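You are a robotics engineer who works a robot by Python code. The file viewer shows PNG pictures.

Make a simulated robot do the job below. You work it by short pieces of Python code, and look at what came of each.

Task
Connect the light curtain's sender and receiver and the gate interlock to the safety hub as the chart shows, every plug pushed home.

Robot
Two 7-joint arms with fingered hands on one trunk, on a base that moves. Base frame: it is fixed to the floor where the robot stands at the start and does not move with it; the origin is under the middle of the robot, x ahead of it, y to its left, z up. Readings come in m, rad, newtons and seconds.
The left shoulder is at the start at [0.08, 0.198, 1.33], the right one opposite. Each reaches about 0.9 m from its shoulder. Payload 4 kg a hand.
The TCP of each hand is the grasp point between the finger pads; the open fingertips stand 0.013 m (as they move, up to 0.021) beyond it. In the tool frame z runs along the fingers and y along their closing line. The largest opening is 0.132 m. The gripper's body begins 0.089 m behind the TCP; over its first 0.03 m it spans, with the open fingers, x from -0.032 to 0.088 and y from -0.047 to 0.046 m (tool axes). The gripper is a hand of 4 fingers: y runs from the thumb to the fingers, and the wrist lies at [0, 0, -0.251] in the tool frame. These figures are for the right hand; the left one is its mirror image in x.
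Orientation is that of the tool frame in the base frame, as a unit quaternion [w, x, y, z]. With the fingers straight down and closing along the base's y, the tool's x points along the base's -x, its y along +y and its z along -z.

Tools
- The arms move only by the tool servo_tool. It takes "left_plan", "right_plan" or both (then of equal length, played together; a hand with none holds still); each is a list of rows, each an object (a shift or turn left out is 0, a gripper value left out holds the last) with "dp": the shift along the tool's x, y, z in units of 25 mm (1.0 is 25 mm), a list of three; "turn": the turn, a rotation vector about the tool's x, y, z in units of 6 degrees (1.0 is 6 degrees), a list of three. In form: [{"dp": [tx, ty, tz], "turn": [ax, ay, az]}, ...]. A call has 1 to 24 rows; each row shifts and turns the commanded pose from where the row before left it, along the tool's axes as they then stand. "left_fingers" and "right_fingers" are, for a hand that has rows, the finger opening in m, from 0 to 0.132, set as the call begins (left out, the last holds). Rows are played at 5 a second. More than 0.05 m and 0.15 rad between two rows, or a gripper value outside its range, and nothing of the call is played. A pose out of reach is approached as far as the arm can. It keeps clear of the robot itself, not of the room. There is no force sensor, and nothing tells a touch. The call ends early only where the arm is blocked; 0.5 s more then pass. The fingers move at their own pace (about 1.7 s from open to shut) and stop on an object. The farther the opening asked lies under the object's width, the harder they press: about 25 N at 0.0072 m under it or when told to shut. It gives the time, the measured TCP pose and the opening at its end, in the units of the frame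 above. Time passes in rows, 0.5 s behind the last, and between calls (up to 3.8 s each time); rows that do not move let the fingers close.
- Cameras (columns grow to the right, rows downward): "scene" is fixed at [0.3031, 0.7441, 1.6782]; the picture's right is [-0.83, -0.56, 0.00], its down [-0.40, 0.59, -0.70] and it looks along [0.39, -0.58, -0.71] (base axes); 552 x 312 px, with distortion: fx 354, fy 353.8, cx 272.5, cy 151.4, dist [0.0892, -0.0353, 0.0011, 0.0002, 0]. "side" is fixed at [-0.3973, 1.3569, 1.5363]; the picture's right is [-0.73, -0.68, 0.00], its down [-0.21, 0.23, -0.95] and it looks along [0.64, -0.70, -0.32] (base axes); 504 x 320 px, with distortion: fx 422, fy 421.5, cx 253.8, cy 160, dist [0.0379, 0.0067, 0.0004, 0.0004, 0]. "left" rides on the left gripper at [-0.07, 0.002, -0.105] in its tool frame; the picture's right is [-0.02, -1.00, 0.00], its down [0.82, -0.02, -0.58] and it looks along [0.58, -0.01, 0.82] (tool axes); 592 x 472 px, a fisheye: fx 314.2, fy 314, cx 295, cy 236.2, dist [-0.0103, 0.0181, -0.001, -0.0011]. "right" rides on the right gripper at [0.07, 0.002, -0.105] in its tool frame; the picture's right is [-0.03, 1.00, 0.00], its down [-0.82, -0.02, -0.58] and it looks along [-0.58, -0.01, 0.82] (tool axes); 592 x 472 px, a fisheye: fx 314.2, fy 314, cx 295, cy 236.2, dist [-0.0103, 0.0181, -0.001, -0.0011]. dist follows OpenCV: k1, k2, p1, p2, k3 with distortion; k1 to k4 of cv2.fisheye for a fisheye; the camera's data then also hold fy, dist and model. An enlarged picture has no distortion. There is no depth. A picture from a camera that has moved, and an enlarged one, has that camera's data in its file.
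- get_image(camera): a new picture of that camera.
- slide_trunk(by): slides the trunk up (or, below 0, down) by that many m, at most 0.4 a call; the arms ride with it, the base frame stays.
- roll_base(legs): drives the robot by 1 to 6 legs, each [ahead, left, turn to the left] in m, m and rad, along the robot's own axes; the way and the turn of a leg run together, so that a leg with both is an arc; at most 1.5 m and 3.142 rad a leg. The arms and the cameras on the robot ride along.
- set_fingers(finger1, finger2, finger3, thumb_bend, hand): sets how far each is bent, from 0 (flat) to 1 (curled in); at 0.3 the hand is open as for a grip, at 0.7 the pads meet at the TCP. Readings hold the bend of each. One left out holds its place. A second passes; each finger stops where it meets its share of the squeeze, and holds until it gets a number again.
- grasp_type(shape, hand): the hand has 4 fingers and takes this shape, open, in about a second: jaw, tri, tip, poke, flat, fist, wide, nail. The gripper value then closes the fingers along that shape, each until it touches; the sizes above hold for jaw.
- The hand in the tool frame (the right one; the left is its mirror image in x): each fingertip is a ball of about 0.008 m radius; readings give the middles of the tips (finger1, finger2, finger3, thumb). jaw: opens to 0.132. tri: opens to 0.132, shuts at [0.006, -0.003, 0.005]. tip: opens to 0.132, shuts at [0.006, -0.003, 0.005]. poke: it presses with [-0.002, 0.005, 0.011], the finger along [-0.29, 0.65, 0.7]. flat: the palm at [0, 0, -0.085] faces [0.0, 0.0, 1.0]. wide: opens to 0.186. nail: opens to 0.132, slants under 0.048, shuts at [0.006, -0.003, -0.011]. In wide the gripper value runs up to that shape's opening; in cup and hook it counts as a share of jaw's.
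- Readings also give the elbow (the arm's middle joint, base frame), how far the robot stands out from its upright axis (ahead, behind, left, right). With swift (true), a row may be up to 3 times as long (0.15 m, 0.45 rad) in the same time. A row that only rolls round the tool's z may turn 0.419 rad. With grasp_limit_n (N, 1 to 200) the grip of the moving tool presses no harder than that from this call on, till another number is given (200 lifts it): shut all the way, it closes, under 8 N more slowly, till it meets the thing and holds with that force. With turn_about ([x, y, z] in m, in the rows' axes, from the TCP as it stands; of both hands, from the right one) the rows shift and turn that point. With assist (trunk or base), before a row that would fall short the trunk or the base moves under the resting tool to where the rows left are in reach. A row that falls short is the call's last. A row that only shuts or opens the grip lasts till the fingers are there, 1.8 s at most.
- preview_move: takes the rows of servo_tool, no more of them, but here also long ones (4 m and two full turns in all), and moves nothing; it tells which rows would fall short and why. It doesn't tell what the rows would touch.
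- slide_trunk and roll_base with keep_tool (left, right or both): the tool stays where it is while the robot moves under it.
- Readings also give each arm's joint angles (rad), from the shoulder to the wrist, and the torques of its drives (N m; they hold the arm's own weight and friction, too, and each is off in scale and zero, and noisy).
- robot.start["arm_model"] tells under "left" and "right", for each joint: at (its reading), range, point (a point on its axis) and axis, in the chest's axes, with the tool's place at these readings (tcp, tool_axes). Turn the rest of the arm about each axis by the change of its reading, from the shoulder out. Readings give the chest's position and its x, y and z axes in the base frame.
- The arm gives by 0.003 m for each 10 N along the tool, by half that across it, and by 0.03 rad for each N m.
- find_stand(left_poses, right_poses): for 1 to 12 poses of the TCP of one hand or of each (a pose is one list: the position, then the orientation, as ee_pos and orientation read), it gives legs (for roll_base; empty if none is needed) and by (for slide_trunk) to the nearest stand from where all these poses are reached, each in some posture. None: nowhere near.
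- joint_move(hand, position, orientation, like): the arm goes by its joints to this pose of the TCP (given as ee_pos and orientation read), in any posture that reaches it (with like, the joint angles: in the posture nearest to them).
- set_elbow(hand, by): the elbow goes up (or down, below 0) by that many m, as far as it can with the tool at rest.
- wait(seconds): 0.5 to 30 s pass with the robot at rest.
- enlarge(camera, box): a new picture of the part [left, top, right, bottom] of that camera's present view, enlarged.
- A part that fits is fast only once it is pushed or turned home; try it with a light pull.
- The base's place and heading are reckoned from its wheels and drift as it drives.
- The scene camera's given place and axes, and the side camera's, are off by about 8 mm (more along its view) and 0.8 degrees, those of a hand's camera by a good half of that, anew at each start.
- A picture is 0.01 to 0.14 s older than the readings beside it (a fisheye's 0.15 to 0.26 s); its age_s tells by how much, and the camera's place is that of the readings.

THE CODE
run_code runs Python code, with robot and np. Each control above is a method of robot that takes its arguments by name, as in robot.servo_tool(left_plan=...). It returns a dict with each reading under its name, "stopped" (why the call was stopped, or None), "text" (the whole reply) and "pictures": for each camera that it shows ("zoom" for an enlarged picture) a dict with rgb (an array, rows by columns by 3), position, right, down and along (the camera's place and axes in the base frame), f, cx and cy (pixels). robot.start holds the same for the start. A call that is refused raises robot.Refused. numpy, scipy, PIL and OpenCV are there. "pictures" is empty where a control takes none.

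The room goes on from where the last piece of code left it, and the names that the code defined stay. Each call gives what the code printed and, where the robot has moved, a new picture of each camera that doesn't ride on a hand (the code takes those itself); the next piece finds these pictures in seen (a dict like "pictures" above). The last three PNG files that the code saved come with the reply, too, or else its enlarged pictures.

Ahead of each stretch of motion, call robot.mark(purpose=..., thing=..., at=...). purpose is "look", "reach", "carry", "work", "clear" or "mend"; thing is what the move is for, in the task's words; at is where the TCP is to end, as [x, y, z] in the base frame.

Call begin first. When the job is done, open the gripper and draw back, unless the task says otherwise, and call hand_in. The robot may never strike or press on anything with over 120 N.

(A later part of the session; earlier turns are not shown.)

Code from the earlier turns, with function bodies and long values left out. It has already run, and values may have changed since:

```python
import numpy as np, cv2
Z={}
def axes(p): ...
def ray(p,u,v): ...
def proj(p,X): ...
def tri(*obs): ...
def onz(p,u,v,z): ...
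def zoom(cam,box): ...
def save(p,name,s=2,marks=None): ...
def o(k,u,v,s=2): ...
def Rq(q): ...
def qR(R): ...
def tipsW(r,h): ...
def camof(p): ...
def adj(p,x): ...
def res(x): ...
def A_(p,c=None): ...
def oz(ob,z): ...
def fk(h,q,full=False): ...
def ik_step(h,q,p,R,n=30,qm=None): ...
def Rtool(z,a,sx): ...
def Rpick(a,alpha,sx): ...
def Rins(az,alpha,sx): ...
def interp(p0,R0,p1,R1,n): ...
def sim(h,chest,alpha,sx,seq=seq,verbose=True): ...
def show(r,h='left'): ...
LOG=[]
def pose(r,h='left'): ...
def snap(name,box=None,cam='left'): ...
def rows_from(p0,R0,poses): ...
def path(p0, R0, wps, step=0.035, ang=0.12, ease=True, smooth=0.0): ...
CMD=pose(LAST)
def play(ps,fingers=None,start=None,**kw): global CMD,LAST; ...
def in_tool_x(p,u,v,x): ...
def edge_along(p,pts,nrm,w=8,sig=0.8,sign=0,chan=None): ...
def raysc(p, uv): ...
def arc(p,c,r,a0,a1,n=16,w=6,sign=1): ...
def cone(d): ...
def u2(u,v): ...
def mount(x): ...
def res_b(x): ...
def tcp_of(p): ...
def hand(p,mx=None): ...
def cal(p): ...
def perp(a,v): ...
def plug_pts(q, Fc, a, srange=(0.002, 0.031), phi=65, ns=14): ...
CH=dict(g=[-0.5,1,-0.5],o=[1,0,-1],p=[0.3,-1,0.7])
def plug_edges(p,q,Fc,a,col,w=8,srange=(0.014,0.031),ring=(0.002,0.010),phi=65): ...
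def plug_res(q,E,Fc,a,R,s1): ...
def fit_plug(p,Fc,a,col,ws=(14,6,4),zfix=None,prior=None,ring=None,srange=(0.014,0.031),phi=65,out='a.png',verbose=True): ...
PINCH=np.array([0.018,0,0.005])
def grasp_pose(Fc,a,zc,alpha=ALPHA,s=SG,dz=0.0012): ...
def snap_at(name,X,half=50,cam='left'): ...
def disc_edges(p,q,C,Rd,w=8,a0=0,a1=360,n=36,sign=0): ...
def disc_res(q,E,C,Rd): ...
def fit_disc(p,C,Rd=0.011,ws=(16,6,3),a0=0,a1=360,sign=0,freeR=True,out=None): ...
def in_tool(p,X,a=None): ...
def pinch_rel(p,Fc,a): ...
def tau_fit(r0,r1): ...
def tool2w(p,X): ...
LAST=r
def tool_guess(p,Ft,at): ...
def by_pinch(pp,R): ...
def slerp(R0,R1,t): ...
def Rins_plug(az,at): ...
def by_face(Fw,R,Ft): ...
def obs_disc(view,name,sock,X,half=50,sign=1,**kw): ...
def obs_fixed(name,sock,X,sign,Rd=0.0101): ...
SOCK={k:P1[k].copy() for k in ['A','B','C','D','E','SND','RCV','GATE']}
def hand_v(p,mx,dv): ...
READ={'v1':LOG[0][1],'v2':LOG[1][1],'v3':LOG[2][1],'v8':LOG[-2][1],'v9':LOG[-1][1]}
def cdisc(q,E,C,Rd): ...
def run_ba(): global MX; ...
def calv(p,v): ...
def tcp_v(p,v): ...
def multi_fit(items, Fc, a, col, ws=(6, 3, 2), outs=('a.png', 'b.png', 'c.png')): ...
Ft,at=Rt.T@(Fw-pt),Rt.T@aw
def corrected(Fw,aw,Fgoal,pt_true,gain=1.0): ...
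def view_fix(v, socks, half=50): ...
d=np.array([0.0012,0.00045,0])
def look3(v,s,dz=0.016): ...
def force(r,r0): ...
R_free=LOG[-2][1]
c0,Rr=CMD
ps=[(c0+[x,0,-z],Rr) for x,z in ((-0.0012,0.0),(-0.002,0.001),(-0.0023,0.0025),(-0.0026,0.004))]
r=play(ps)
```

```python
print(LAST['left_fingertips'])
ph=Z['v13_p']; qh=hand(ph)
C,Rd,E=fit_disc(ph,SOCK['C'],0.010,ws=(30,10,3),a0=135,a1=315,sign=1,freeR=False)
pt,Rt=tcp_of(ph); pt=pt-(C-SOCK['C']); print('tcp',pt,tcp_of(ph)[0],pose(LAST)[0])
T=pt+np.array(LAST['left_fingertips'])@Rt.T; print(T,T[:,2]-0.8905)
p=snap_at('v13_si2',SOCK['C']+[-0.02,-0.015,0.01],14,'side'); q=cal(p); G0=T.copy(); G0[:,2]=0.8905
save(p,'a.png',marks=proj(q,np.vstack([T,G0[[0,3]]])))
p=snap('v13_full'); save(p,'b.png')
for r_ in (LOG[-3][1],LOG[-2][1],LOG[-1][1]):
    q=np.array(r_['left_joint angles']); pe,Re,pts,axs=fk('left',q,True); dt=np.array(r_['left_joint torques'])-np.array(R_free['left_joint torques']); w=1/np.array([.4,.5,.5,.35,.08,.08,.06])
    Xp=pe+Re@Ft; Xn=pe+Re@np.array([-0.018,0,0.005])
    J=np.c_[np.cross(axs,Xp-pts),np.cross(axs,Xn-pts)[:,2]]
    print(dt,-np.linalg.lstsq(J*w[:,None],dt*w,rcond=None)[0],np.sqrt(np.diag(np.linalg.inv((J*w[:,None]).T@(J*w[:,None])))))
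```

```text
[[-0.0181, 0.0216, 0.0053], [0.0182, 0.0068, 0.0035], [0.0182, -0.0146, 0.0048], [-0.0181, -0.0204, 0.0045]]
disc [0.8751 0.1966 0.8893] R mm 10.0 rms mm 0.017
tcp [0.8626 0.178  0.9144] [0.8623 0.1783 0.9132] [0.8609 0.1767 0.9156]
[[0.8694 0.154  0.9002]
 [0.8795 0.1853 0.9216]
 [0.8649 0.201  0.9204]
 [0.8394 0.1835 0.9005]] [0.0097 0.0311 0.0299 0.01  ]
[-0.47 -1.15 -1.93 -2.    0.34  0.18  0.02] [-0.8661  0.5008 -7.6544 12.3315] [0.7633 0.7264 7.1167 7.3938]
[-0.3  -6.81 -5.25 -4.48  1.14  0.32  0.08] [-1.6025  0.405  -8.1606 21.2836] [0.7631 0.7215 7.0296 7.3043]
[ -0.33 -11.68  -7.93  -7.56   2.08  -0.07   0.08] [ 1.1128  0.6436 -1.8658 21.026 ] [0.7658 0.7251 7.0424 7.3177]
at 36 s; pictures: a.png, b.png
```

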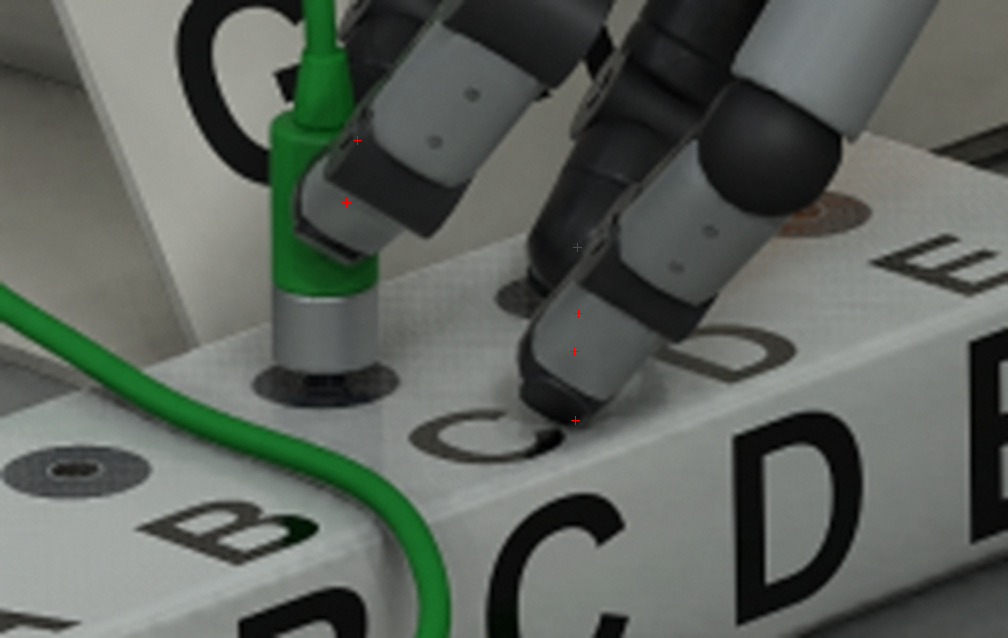

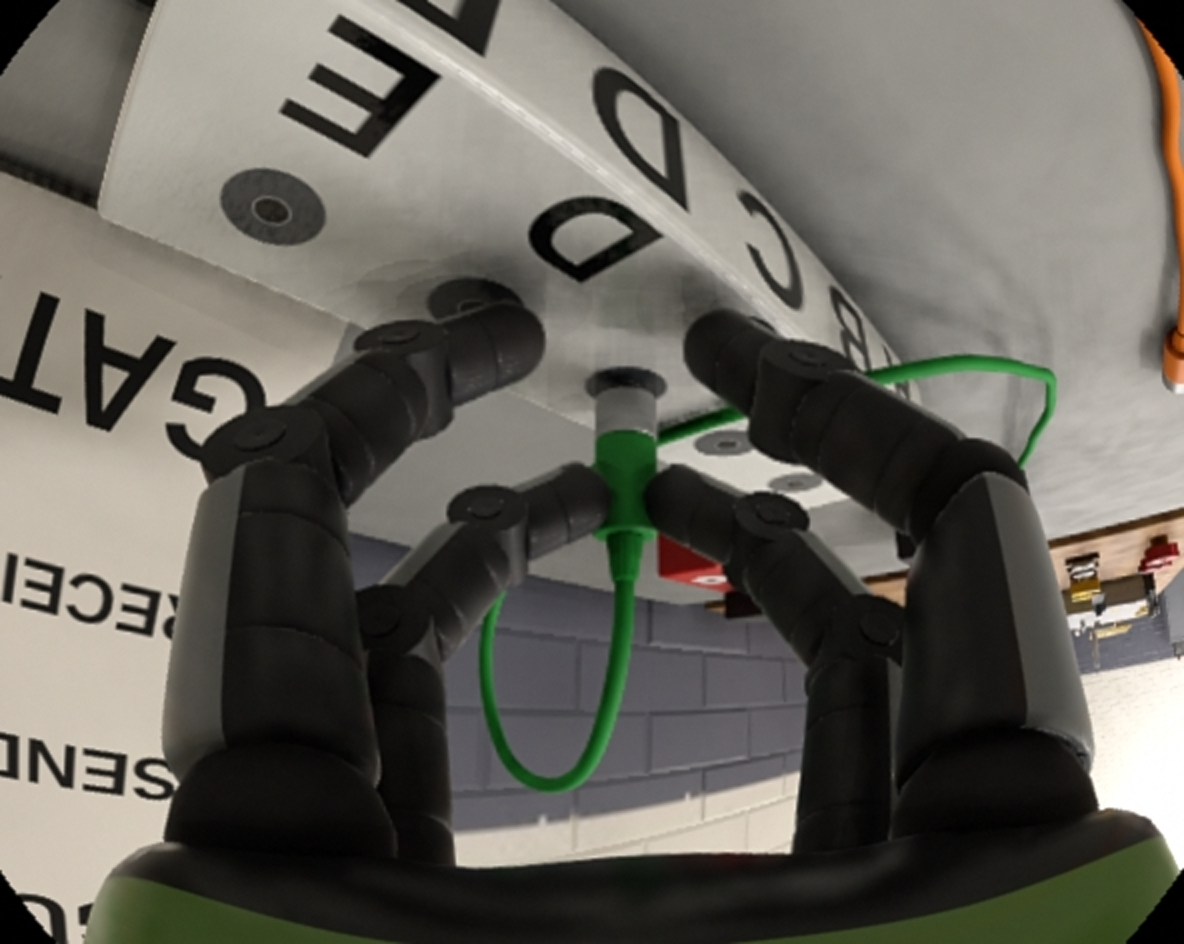

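```python
robot.mark(purpose='mend',thing='green plug into hub socket C',at=(CMD[0]+[0.002,0,0.009]).tolist())
c0,Rr=CMD
ps=[(c0+[0.002*t,0.0003*t,0.009*t],Rr) for t in (0.35,0.7,1)]
r=play(ps); print(r['left_bend'],r['left_fingertips'],'F',force(r,R_free))
r=robot.set_fingers(finger1=0.76,thumb_bend=0.76,hand='left'); LAST=r; print(r['t'],r['left_ee_pos'],r['left_bend'],r['left_fingertips'],'F',force(r,R_free))
look3('v14','C')
```

```text
t 37.4 stopped None pos [0.864  0.1789 0.9159] err mm [ 2.7 -0.5  4.4] rot err deg [ 0.22 -0.45 -0.2 ] w 0.026
   q [-0.257, -0.04, 0.806, 1.121, 0.124, -1.901, 0.005] tau [0.5, 13.61, 9.06, 6.09, -0.23, -0.15, -0.1] chest [0.2643, -0.0023, 1.3316]
[0.62, 0.71, 0.66, 0.64] [[-0.0181, 0.0216, 0.0053], [0.0182, 0.0068, 0.0035], [0.0182, -0.0146, 0.0048], [-0.0171, -0.0197, 0.0059]] F [ 0.4411 -0.7406  3.566 ]
38.3 [0.8639, 0.1789, 0.9159] [0.71, 0.71, 0.66, 0.72] [[-0.0182, 0.0094, 0.0028], [0.0182, 0.0068, 0.0035], [0.0182, -0.0146, 0.0048], [-0.0179, -0.0027, 0.0017]] F [-0.3715 -1.3032  4.1781]
at 38 s; pictures: scene, side, a.png, b.png, c.png
```

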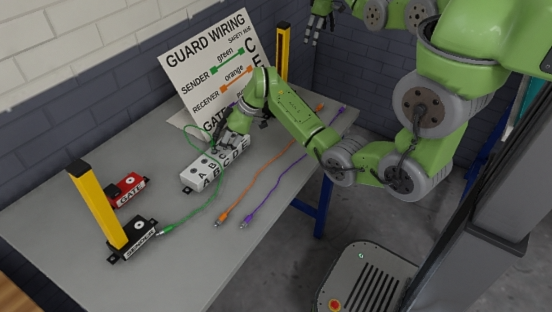

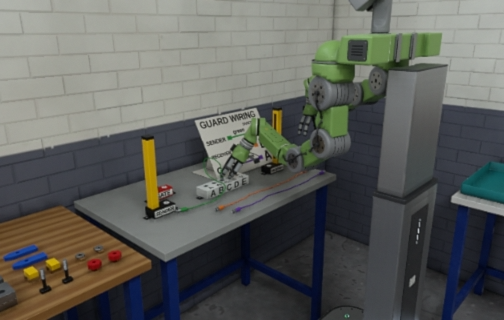

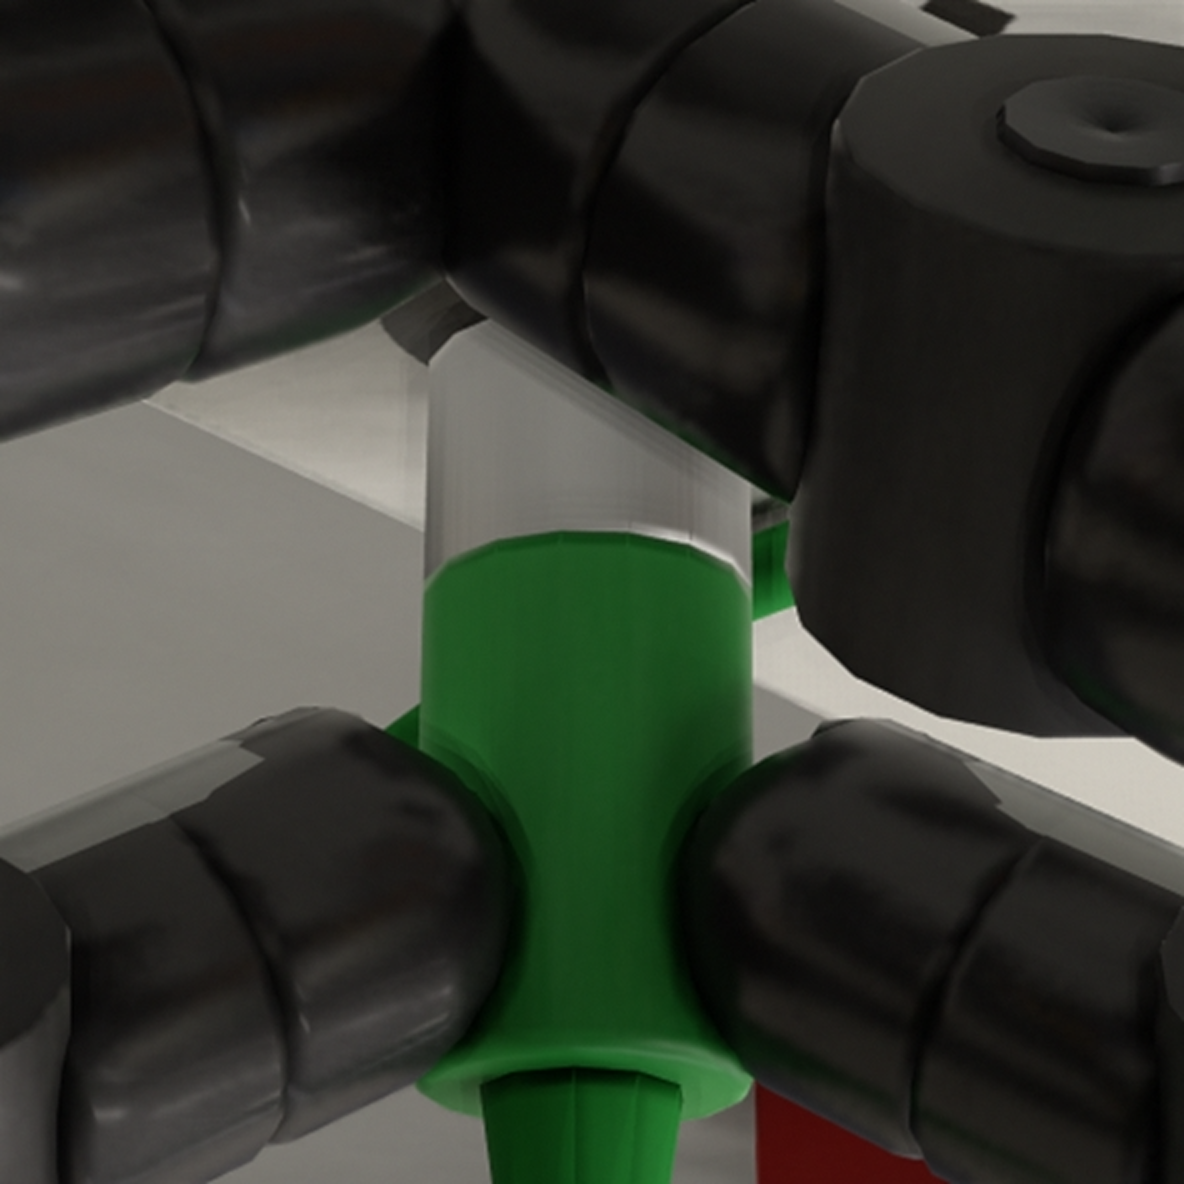

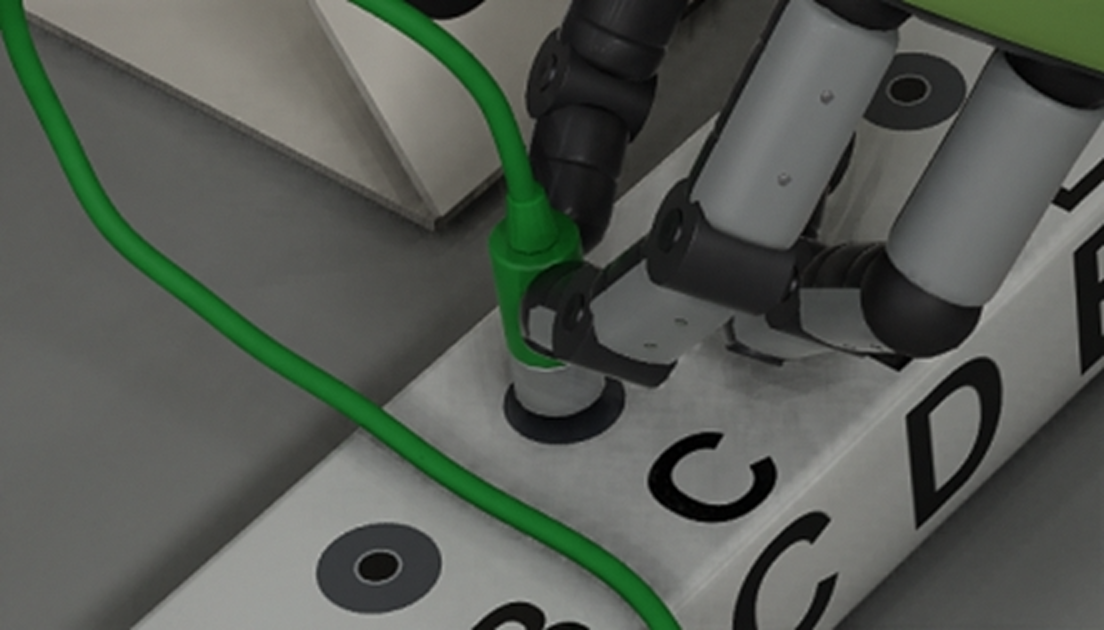

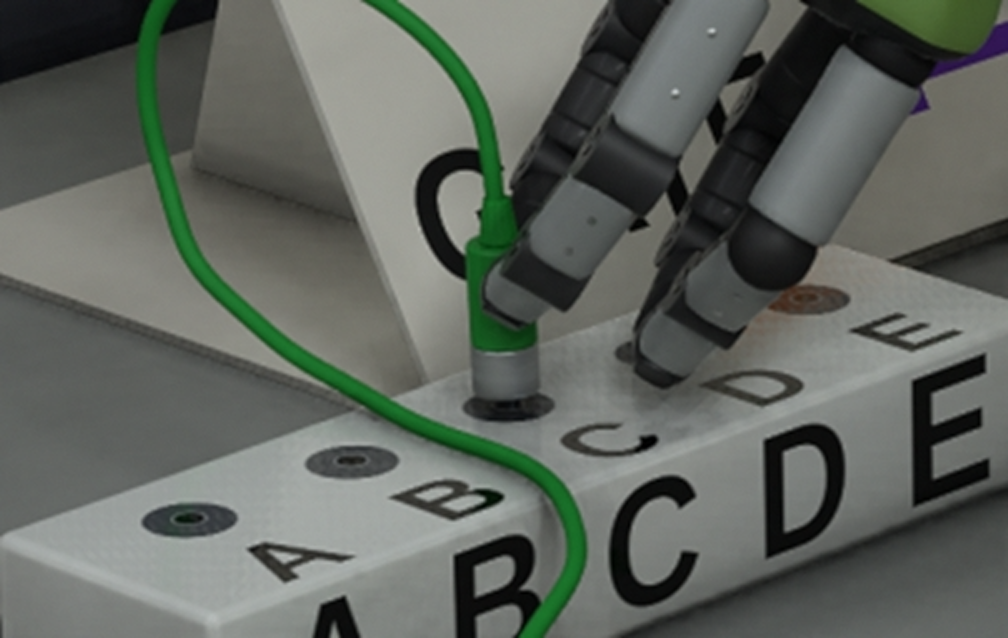

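```python
robot.mark(purpose='work',thing='green plug into hub socket C',at=(CMD[0]+[-0.0015,0,-0.006]).tolist())
c0,Rr=CMD
ps=[(c0+[x,y,-z],Rr) for x,y,z in ((-0.0008,-0.0003,0.0015),(-0.0012,-0.0004,0.0035),(-0.0015,-0.0004,0.005),(-0.0016,-0.0004,0.006))]
r=play(ps); print(r['left_bend'],r['left_fingertips'],'F',force(r,R_free))
look3('v15','C')
```

```text
t 39.6 stopped None pos [0.8618 0.1781 0.9123] err mm [ 2.1 -0.9  6.8] rot err deg [ 0.36 -0.79 -0.19] w 0.0
   q [-0.258, -0.045, 0.799, 1.122, 0.112, -1.883, 0.005] tau [0.23, 10.13, 6.34, 3.02, 0.48, -0.23, -0.07] chest [0.2629, -0.0026, 1.3315]
[0.71, 0.71, 0.66, 0.72] [[-0.0182, 0.0094, 0.0028], [0.0182, 0.0068, 0.0035], [0.0182, -0.0146, 0.0048], [-0.0179, -0.0027, 0.0017]] F [ 0.7103 -0.9842  9.8172]
at 40 s; pictures: scene, side, a.png, b.png, c.png
```

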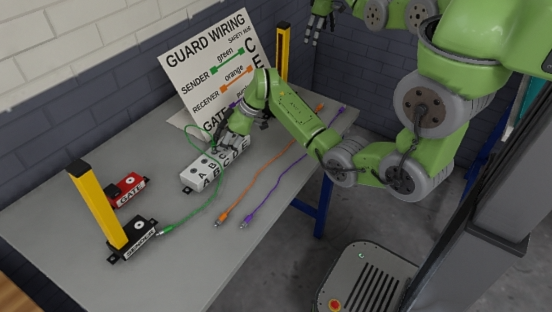

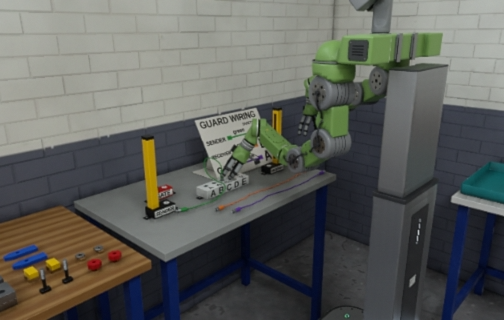

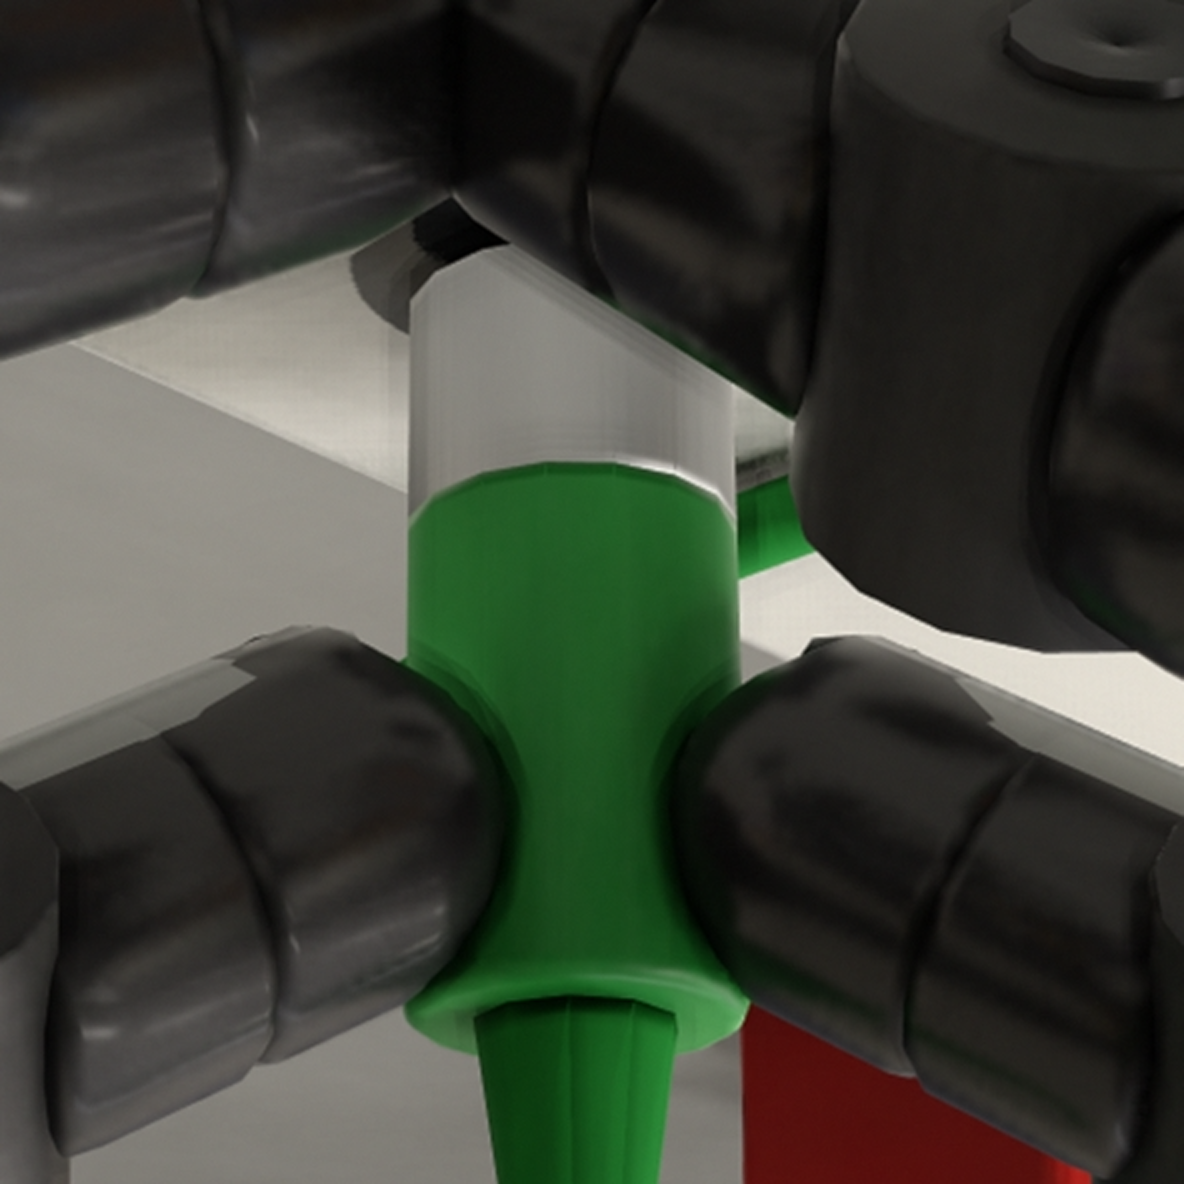

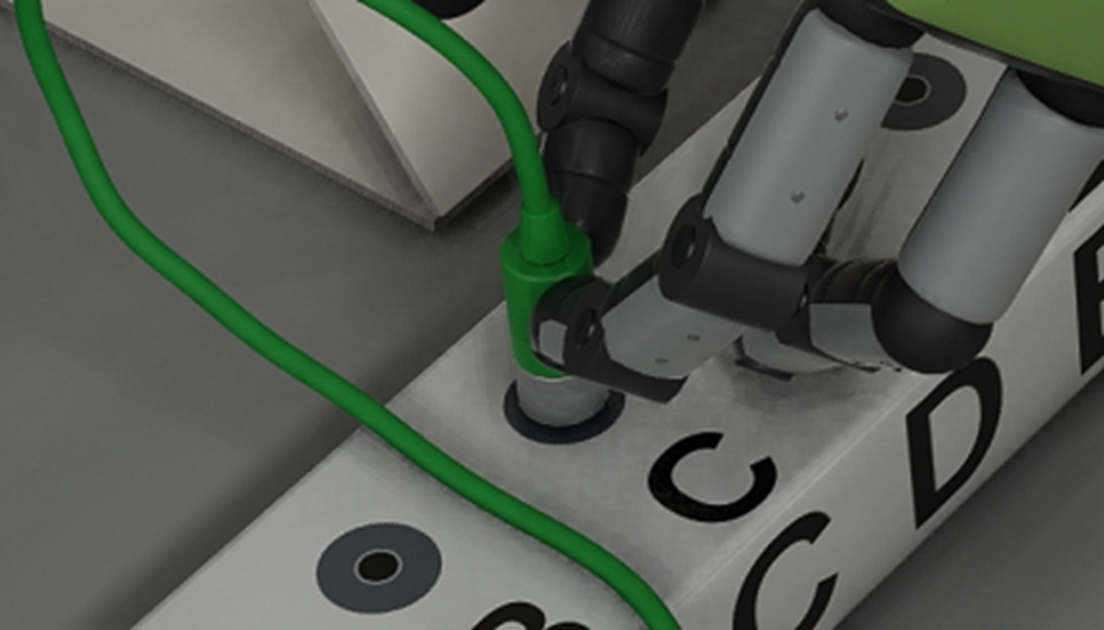

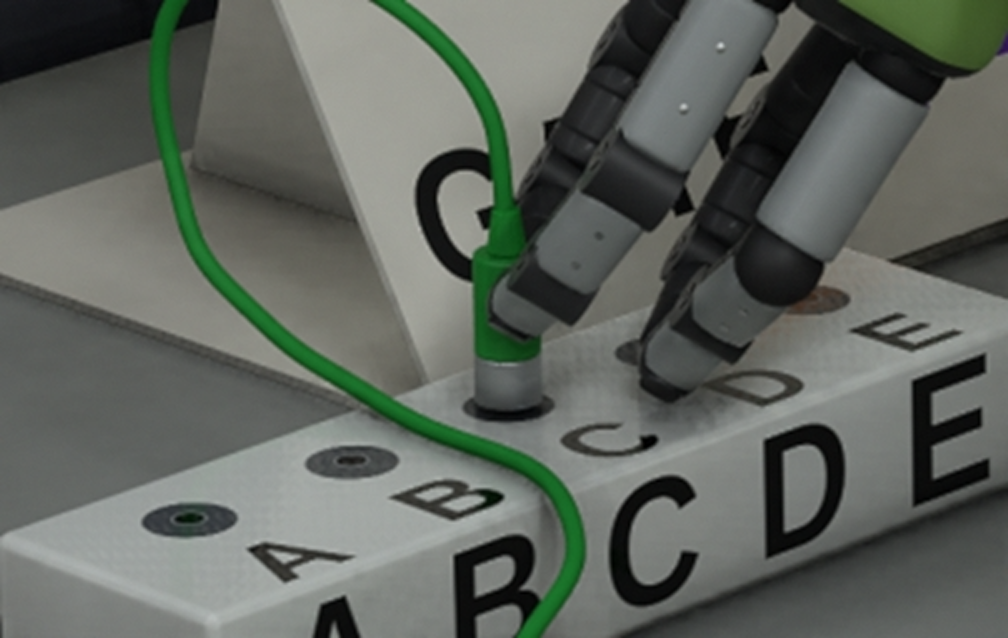

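```python
def gap(v,s,col,verbose=True):
    out=[]
    for k in ('_sc','_si'):
        p=Z[v+k]; q=cal(p); h=0.002
        for w in (10,4,2):
            m=plug_pts(q,SOCK[s]+[0,0,h],np.array([0,0,-1.]),phi=40); e,st=edge_along(p,*m['cb'],w=w,sign=1,chan=CH[col])
            n=m['cb'][1]; h+=np.median(((e-m['cb'][0])*n).sum(1)/(n*n).sum(1))*1e-4
        out.append(round(h*1e3,2))
    if verbose: print(v,'face over socket, mm (scene, side):',out)
    return out
for v in ('v12','v13','v14','v15'): gap(v,'C','g')
c0,Rr=CMD
ps=[(c0+[x,0,-z],Rr) for x,z in ((-0.0002,0.0015),(-0.0004,0.003))]
r=play(ps); print(r['left_bend'],r['left_fingertips'],'F',force(r,R_free))
look3('v16','C'); gap('v16','C','g')
```

```text
v12 face over socket, mm (scene, side): [np.float64(5.38), np.float64(5.03)]
v13 face over socket, mm (scene, side): [np.float64(4.77), np.float64(4.29)]
v14 face over socket, mm (scene, side): [np.float64(4.39), np.float64(4.3)]
v15 face over socket, mm (scene, side): [np.float64(2.01), np.float64(1.91)]
t 40.2 stopped None pos [0.8616 0.1778 0.9121] err mm [ 2.3 -1.2  9.6] rot err deg [ 0.34 -1.03 -0.25] w 0.0
   q [-0.26, -0.047, 0.799, 1.124, 0.108, -1.88, 0.005] tau [0.29, 5.28, 3.56, 1.75, 1.07, -0.03, -0.11] chest [0.2626, -0.0026, 1.3315]
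[0.71, 0.71, 0.66, 0.72] [[-0.0182, 0.0094, 0.0028], [0.0182, 0.0068, 0.0035], [0.0182, -0.0146, 0.0048], [-0.0179, -0.0027, 0.0017]] F [-0.6789 -1.4943 15.96  ]
v16 face over socket, mm (scene, side): [np.float64(2.11), np.float64(1.74)]
at 40 s; pictures: scene, side, a.png, b.png, c.png
```

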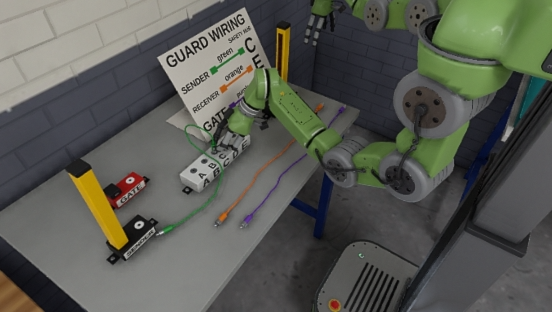

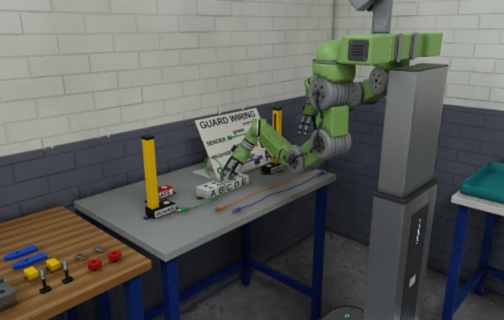

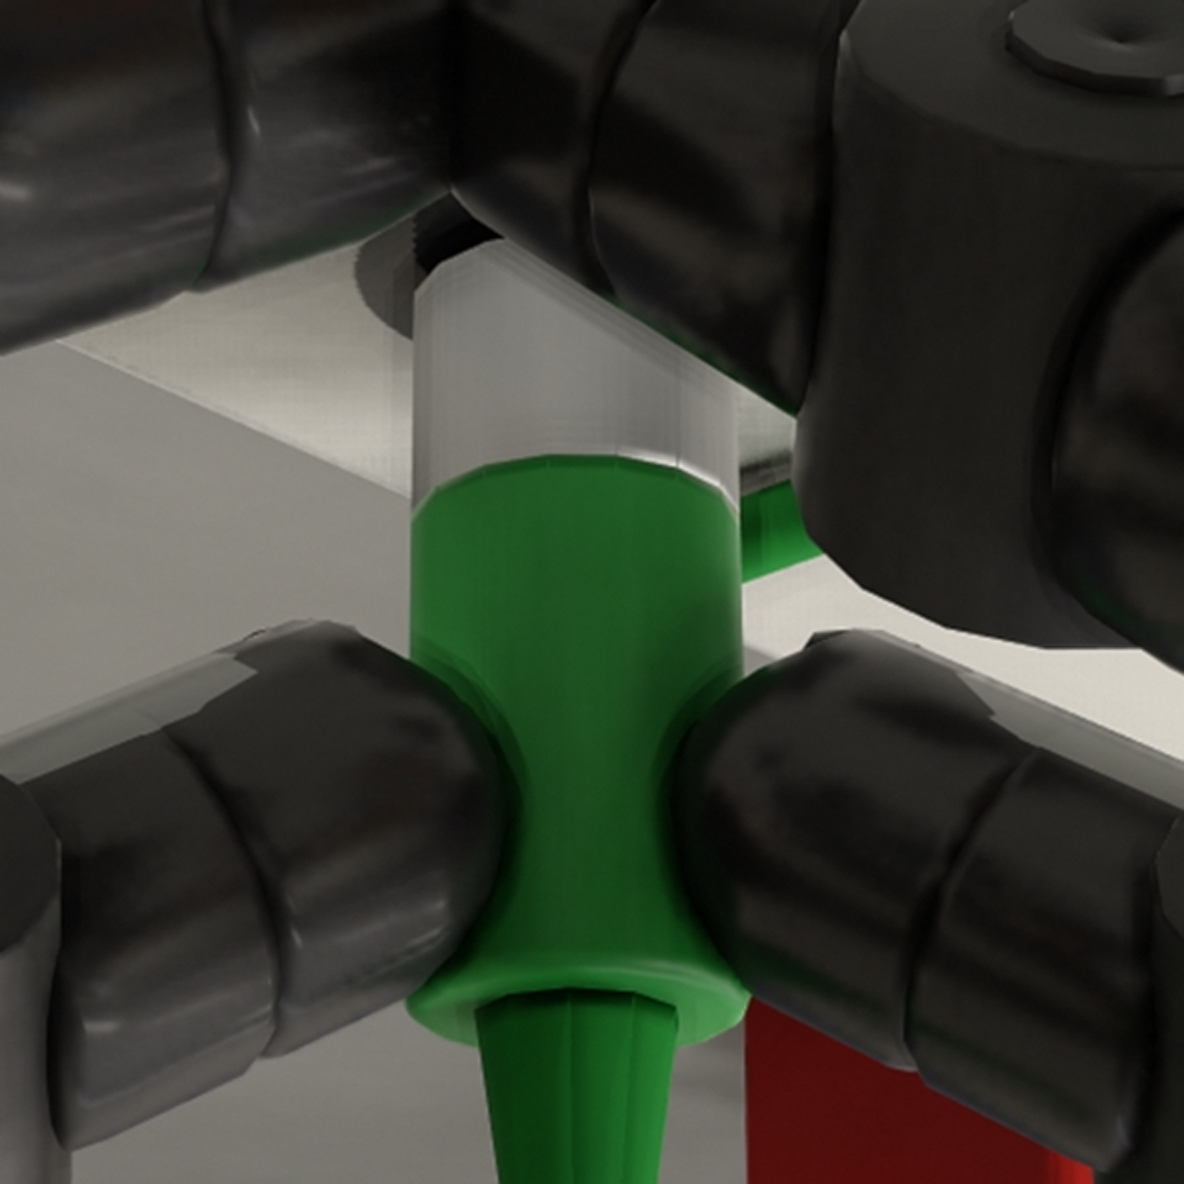

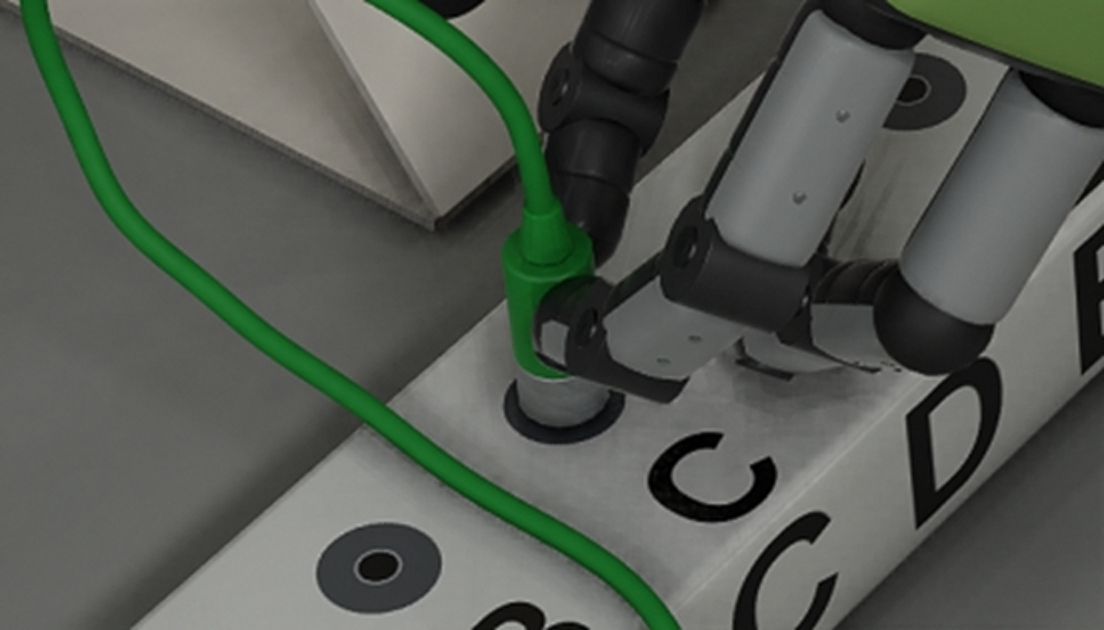

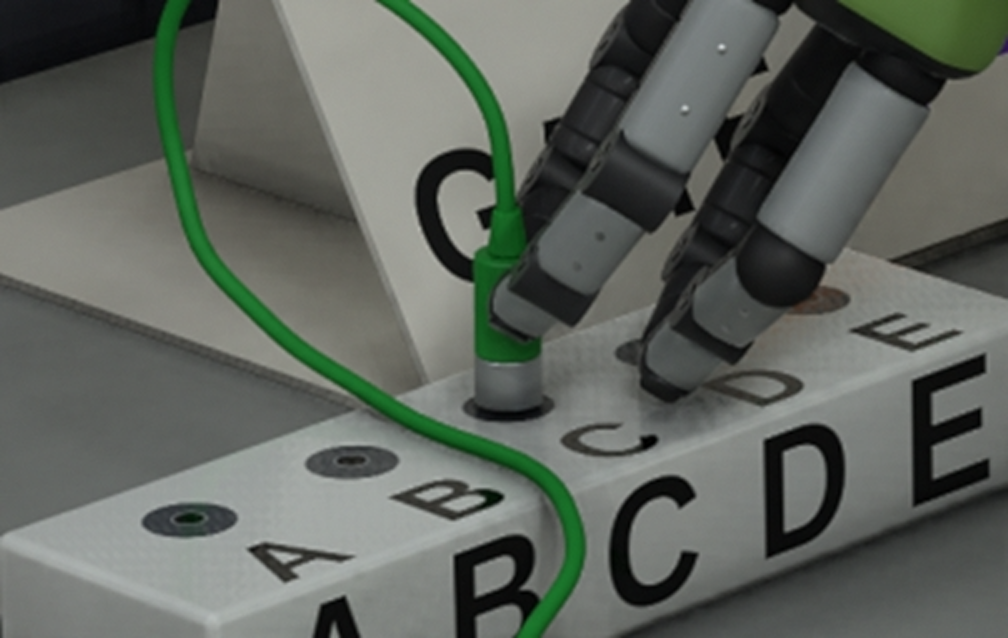

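```python
i10=[i for i,(c,r_) in enumerate(LOG) if r_ is READ['v10']][0]
OFF=tcp_v(Z['v10_p'],'v10')[0]-LOG[i10][0][0]; print('offset true-cmd',OFF)
robot.mark(purpose='mend',thing='green plug into hub socket C',at=[0.862,0.18,0.918])
c0,Rr=CMD
ps=[(c0+np.array([0.0016,0.0004,0.0066])*t,Rr) for t in (0.4,0.8,1)]
r=play(ps); print('F',force(r,R_free))
r=robot.set_fingers(finger2=0.61,finger3=0.61,hand='left'); LAST=r; print(r['t'],r['left_ee_pos'],r['left_bend'],r['left_fingertips'])
ALPHA=65
Rn=Rins(45,ALPHA,-1); pp=SOCK['C']+[0,0,0.0018+0.0295]
goal=(pp-Rn@PINCH-OFF,Rn)
ps=path(*CMD,[(CMD[0]+[0,0,0.002],slerp(CMD[1],Rn,0.15)),goal],step=0.004,ang=0.05)
r=play(ps); R_free=r; print(r['left_fingertips'])
look3('v17','C'); gap('v17','C','g')
```

```text
offset true-cmd [ 0.0007 -0.0015  0.0023]
t 41.1 stopped None pos [0.8621 0.1777 0.9126] err mm [ 1.2 -1.7  3.5] rot err deg [ 0.32 -0.41 -0.17] w 0.0
   q [-0.26, -0.045, 0.805, 1.119, 0.119, -1.894, 0.007] tau [0.72, 14.51, 9.12, 5.18, -0.11, -0.17, -0.15] chest [0.2642, -0.0034, 1.3311]
F [ 0.1585 -0.7729  4.2268]
42.2 [0.8619, 0.178, 0.912] [0.71, 0.61, 0.61, 0.72] [[-0.0185, 0.008, 0.0019], [0.0173, 0.0233, 0.0044], [0.0182, -0.0232, 0.0053], [-0.0179, -0.0027, 0.0017]]
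t 43.6 stopped None pos [0.8621 0.1846 0.9194] err mm [ 0.4 -0.2  3. ] rot err deg [ 0.1  -0.08 -0.17] w 0.0
   q [-0.188, 0.005, 0.852, 1.052, 0.309, -2.014, -0.002] tau [0.37, 18.29, 11.14, 6.97, -0.28, -0.06, -0.11] chest [0.2647, -0.003, 1.3312]
[[-0.0185, 0.008, 0.0019], [0.0173, 0.0233, 0.0044], [0.0182, -0.0232, 0.0053], [-0.0179, -0.0027, 0.0017]]
v17 face over socket, mm (scene, side): [np.float64(0.1), np.float64(1.76)]
at 44 s; pictures: scene, side, a.png, b.png, c.png
```

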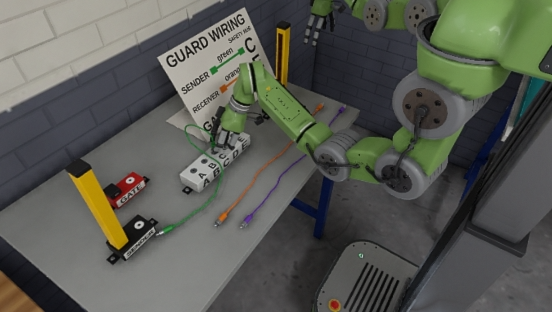

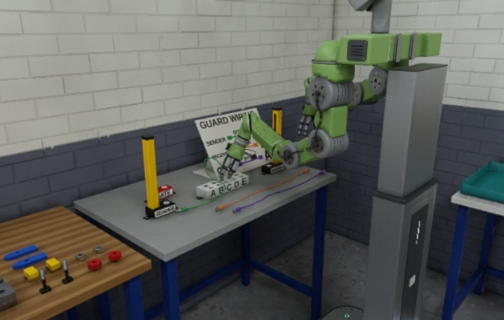

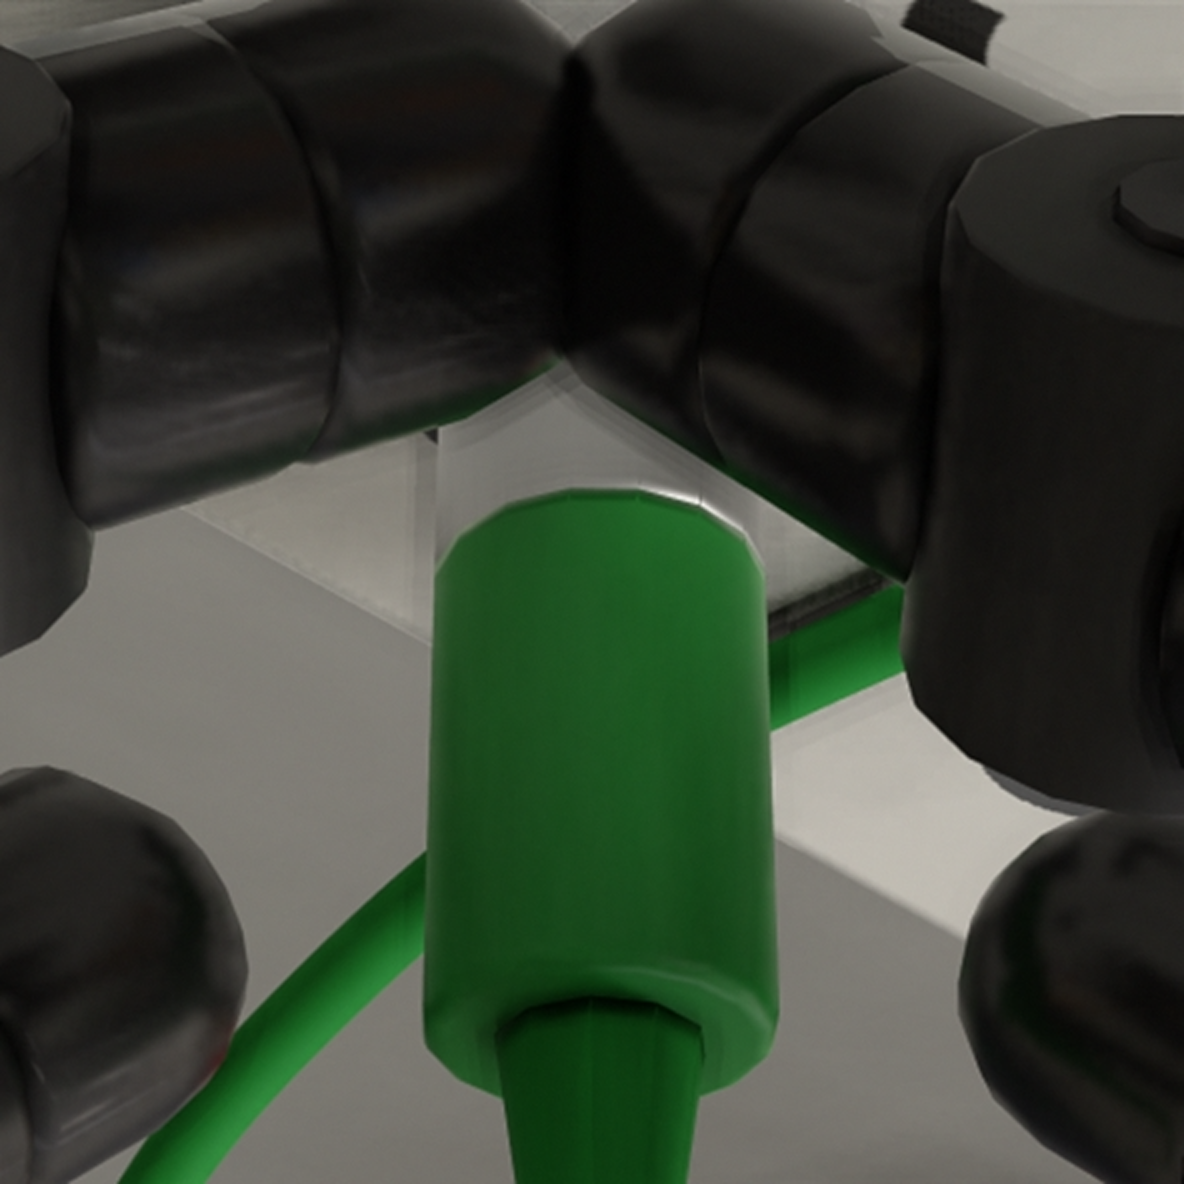

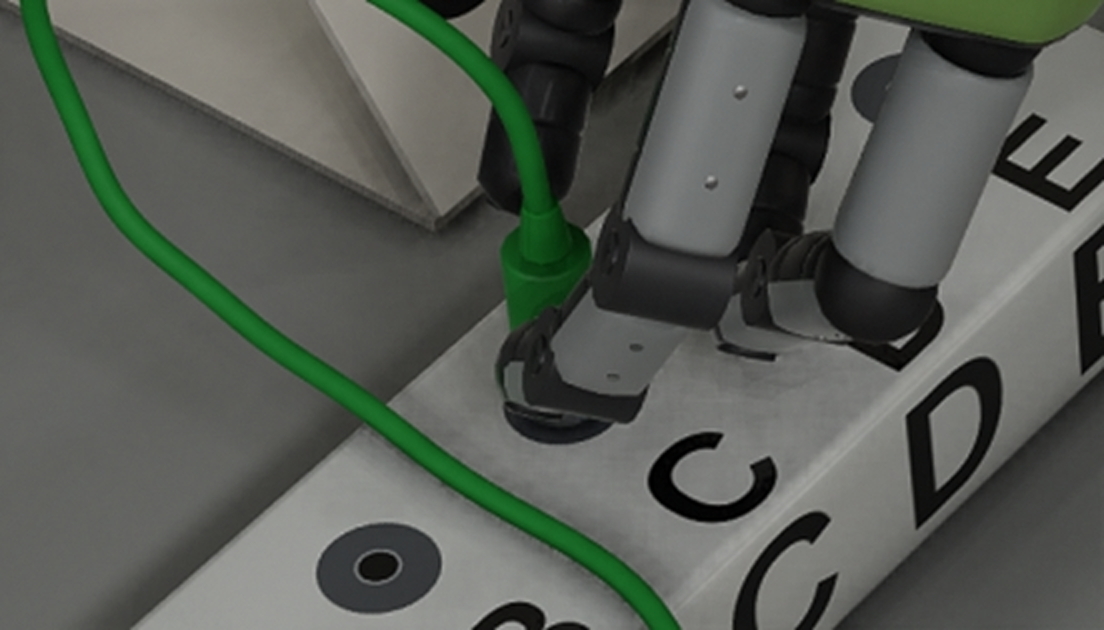

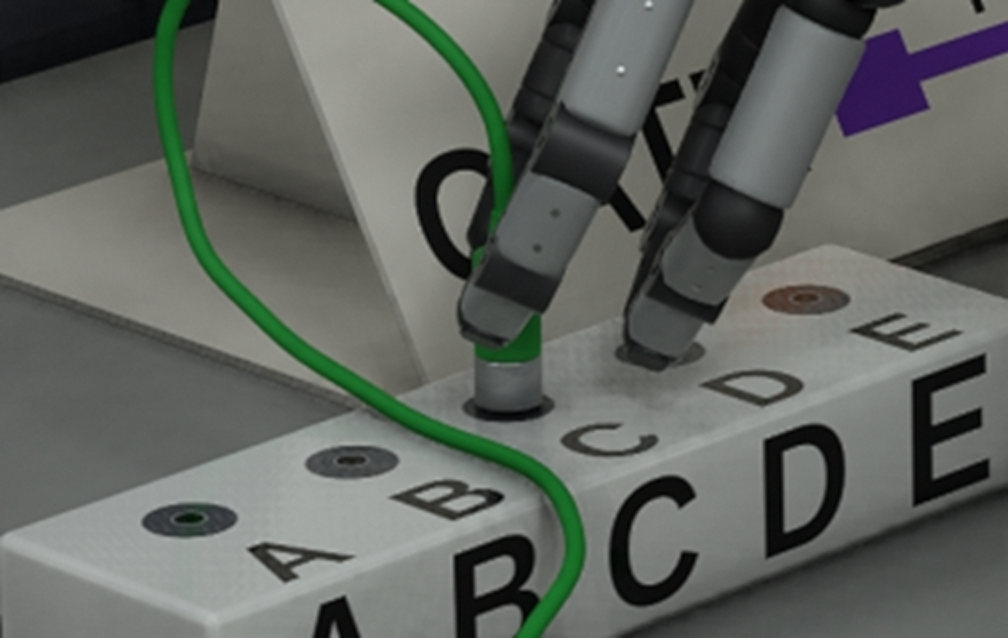

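```python
robot.mark(purpose='work',thing='green plug into hub socket C',at=(CMD[0]+[0,0,-0.003]).tolist())
r=robot.set_fingers(finger2=0.72,finger3=0.72,hand='left'); LAST=r; print(r['t'],r['left_ee_pos'],r['left_bend'],r['left_fingertips'],'F',force(r,R_free))
c0,Rr=CMD
ps=[(c0+[-0.00018*z*1e3,0,-z],Rr) for z in (0.002,0.004,0.006,0.0075)]
r=play(ps); print(r['left_bend'],r['left_fingertips'],'F',force(r,R_free))
look3('v18','C'); gap('v18','C','g')
```

```text
44.5 [0.8622, 0.1845, 0.9196] [0.71, 0.67, 0.67, 0.72] [[-0.0185, 0.008, 0.0019], [0.0178, 0.0135, 0.0056], [0.0185, -0.013, 0.0064], [-0.0179, -0.0027, 0.0017]] F [-0.0932 -0.5001  1.0675]
t 45.6 stopped None pos [0.8626 0.183  0.9153] err mm [ 2.2 -1.8  6.4] rot err deg [ 0.37 -0.73 -0.19] w 0.0
   q [-0.194, 0.0, 0.843, 1.056, 0.29, -1.991, -0.005] tau [0.08, 10.98, 6.46, 3.34, 0.52, 0.11, -0.16] chest [0.2628, -0.0043, 1.3298]
[0.71, 0.67, 0.67, 0.72] [[-0.0185, 0.008, 0.0019], [0.0179, 0.0125, 0.0048], [0.0185, -0.013, 0.0064], [-0.0179, -0.0027, 0.0017]] F [-1.5831 -0.7886 11.1433]
v18 face over socket, mm (scene, side): [np.float64(4.23), np.float64(0.57)]
at 46 s; pictures: scene, side, a.png, b.png, c.png
```

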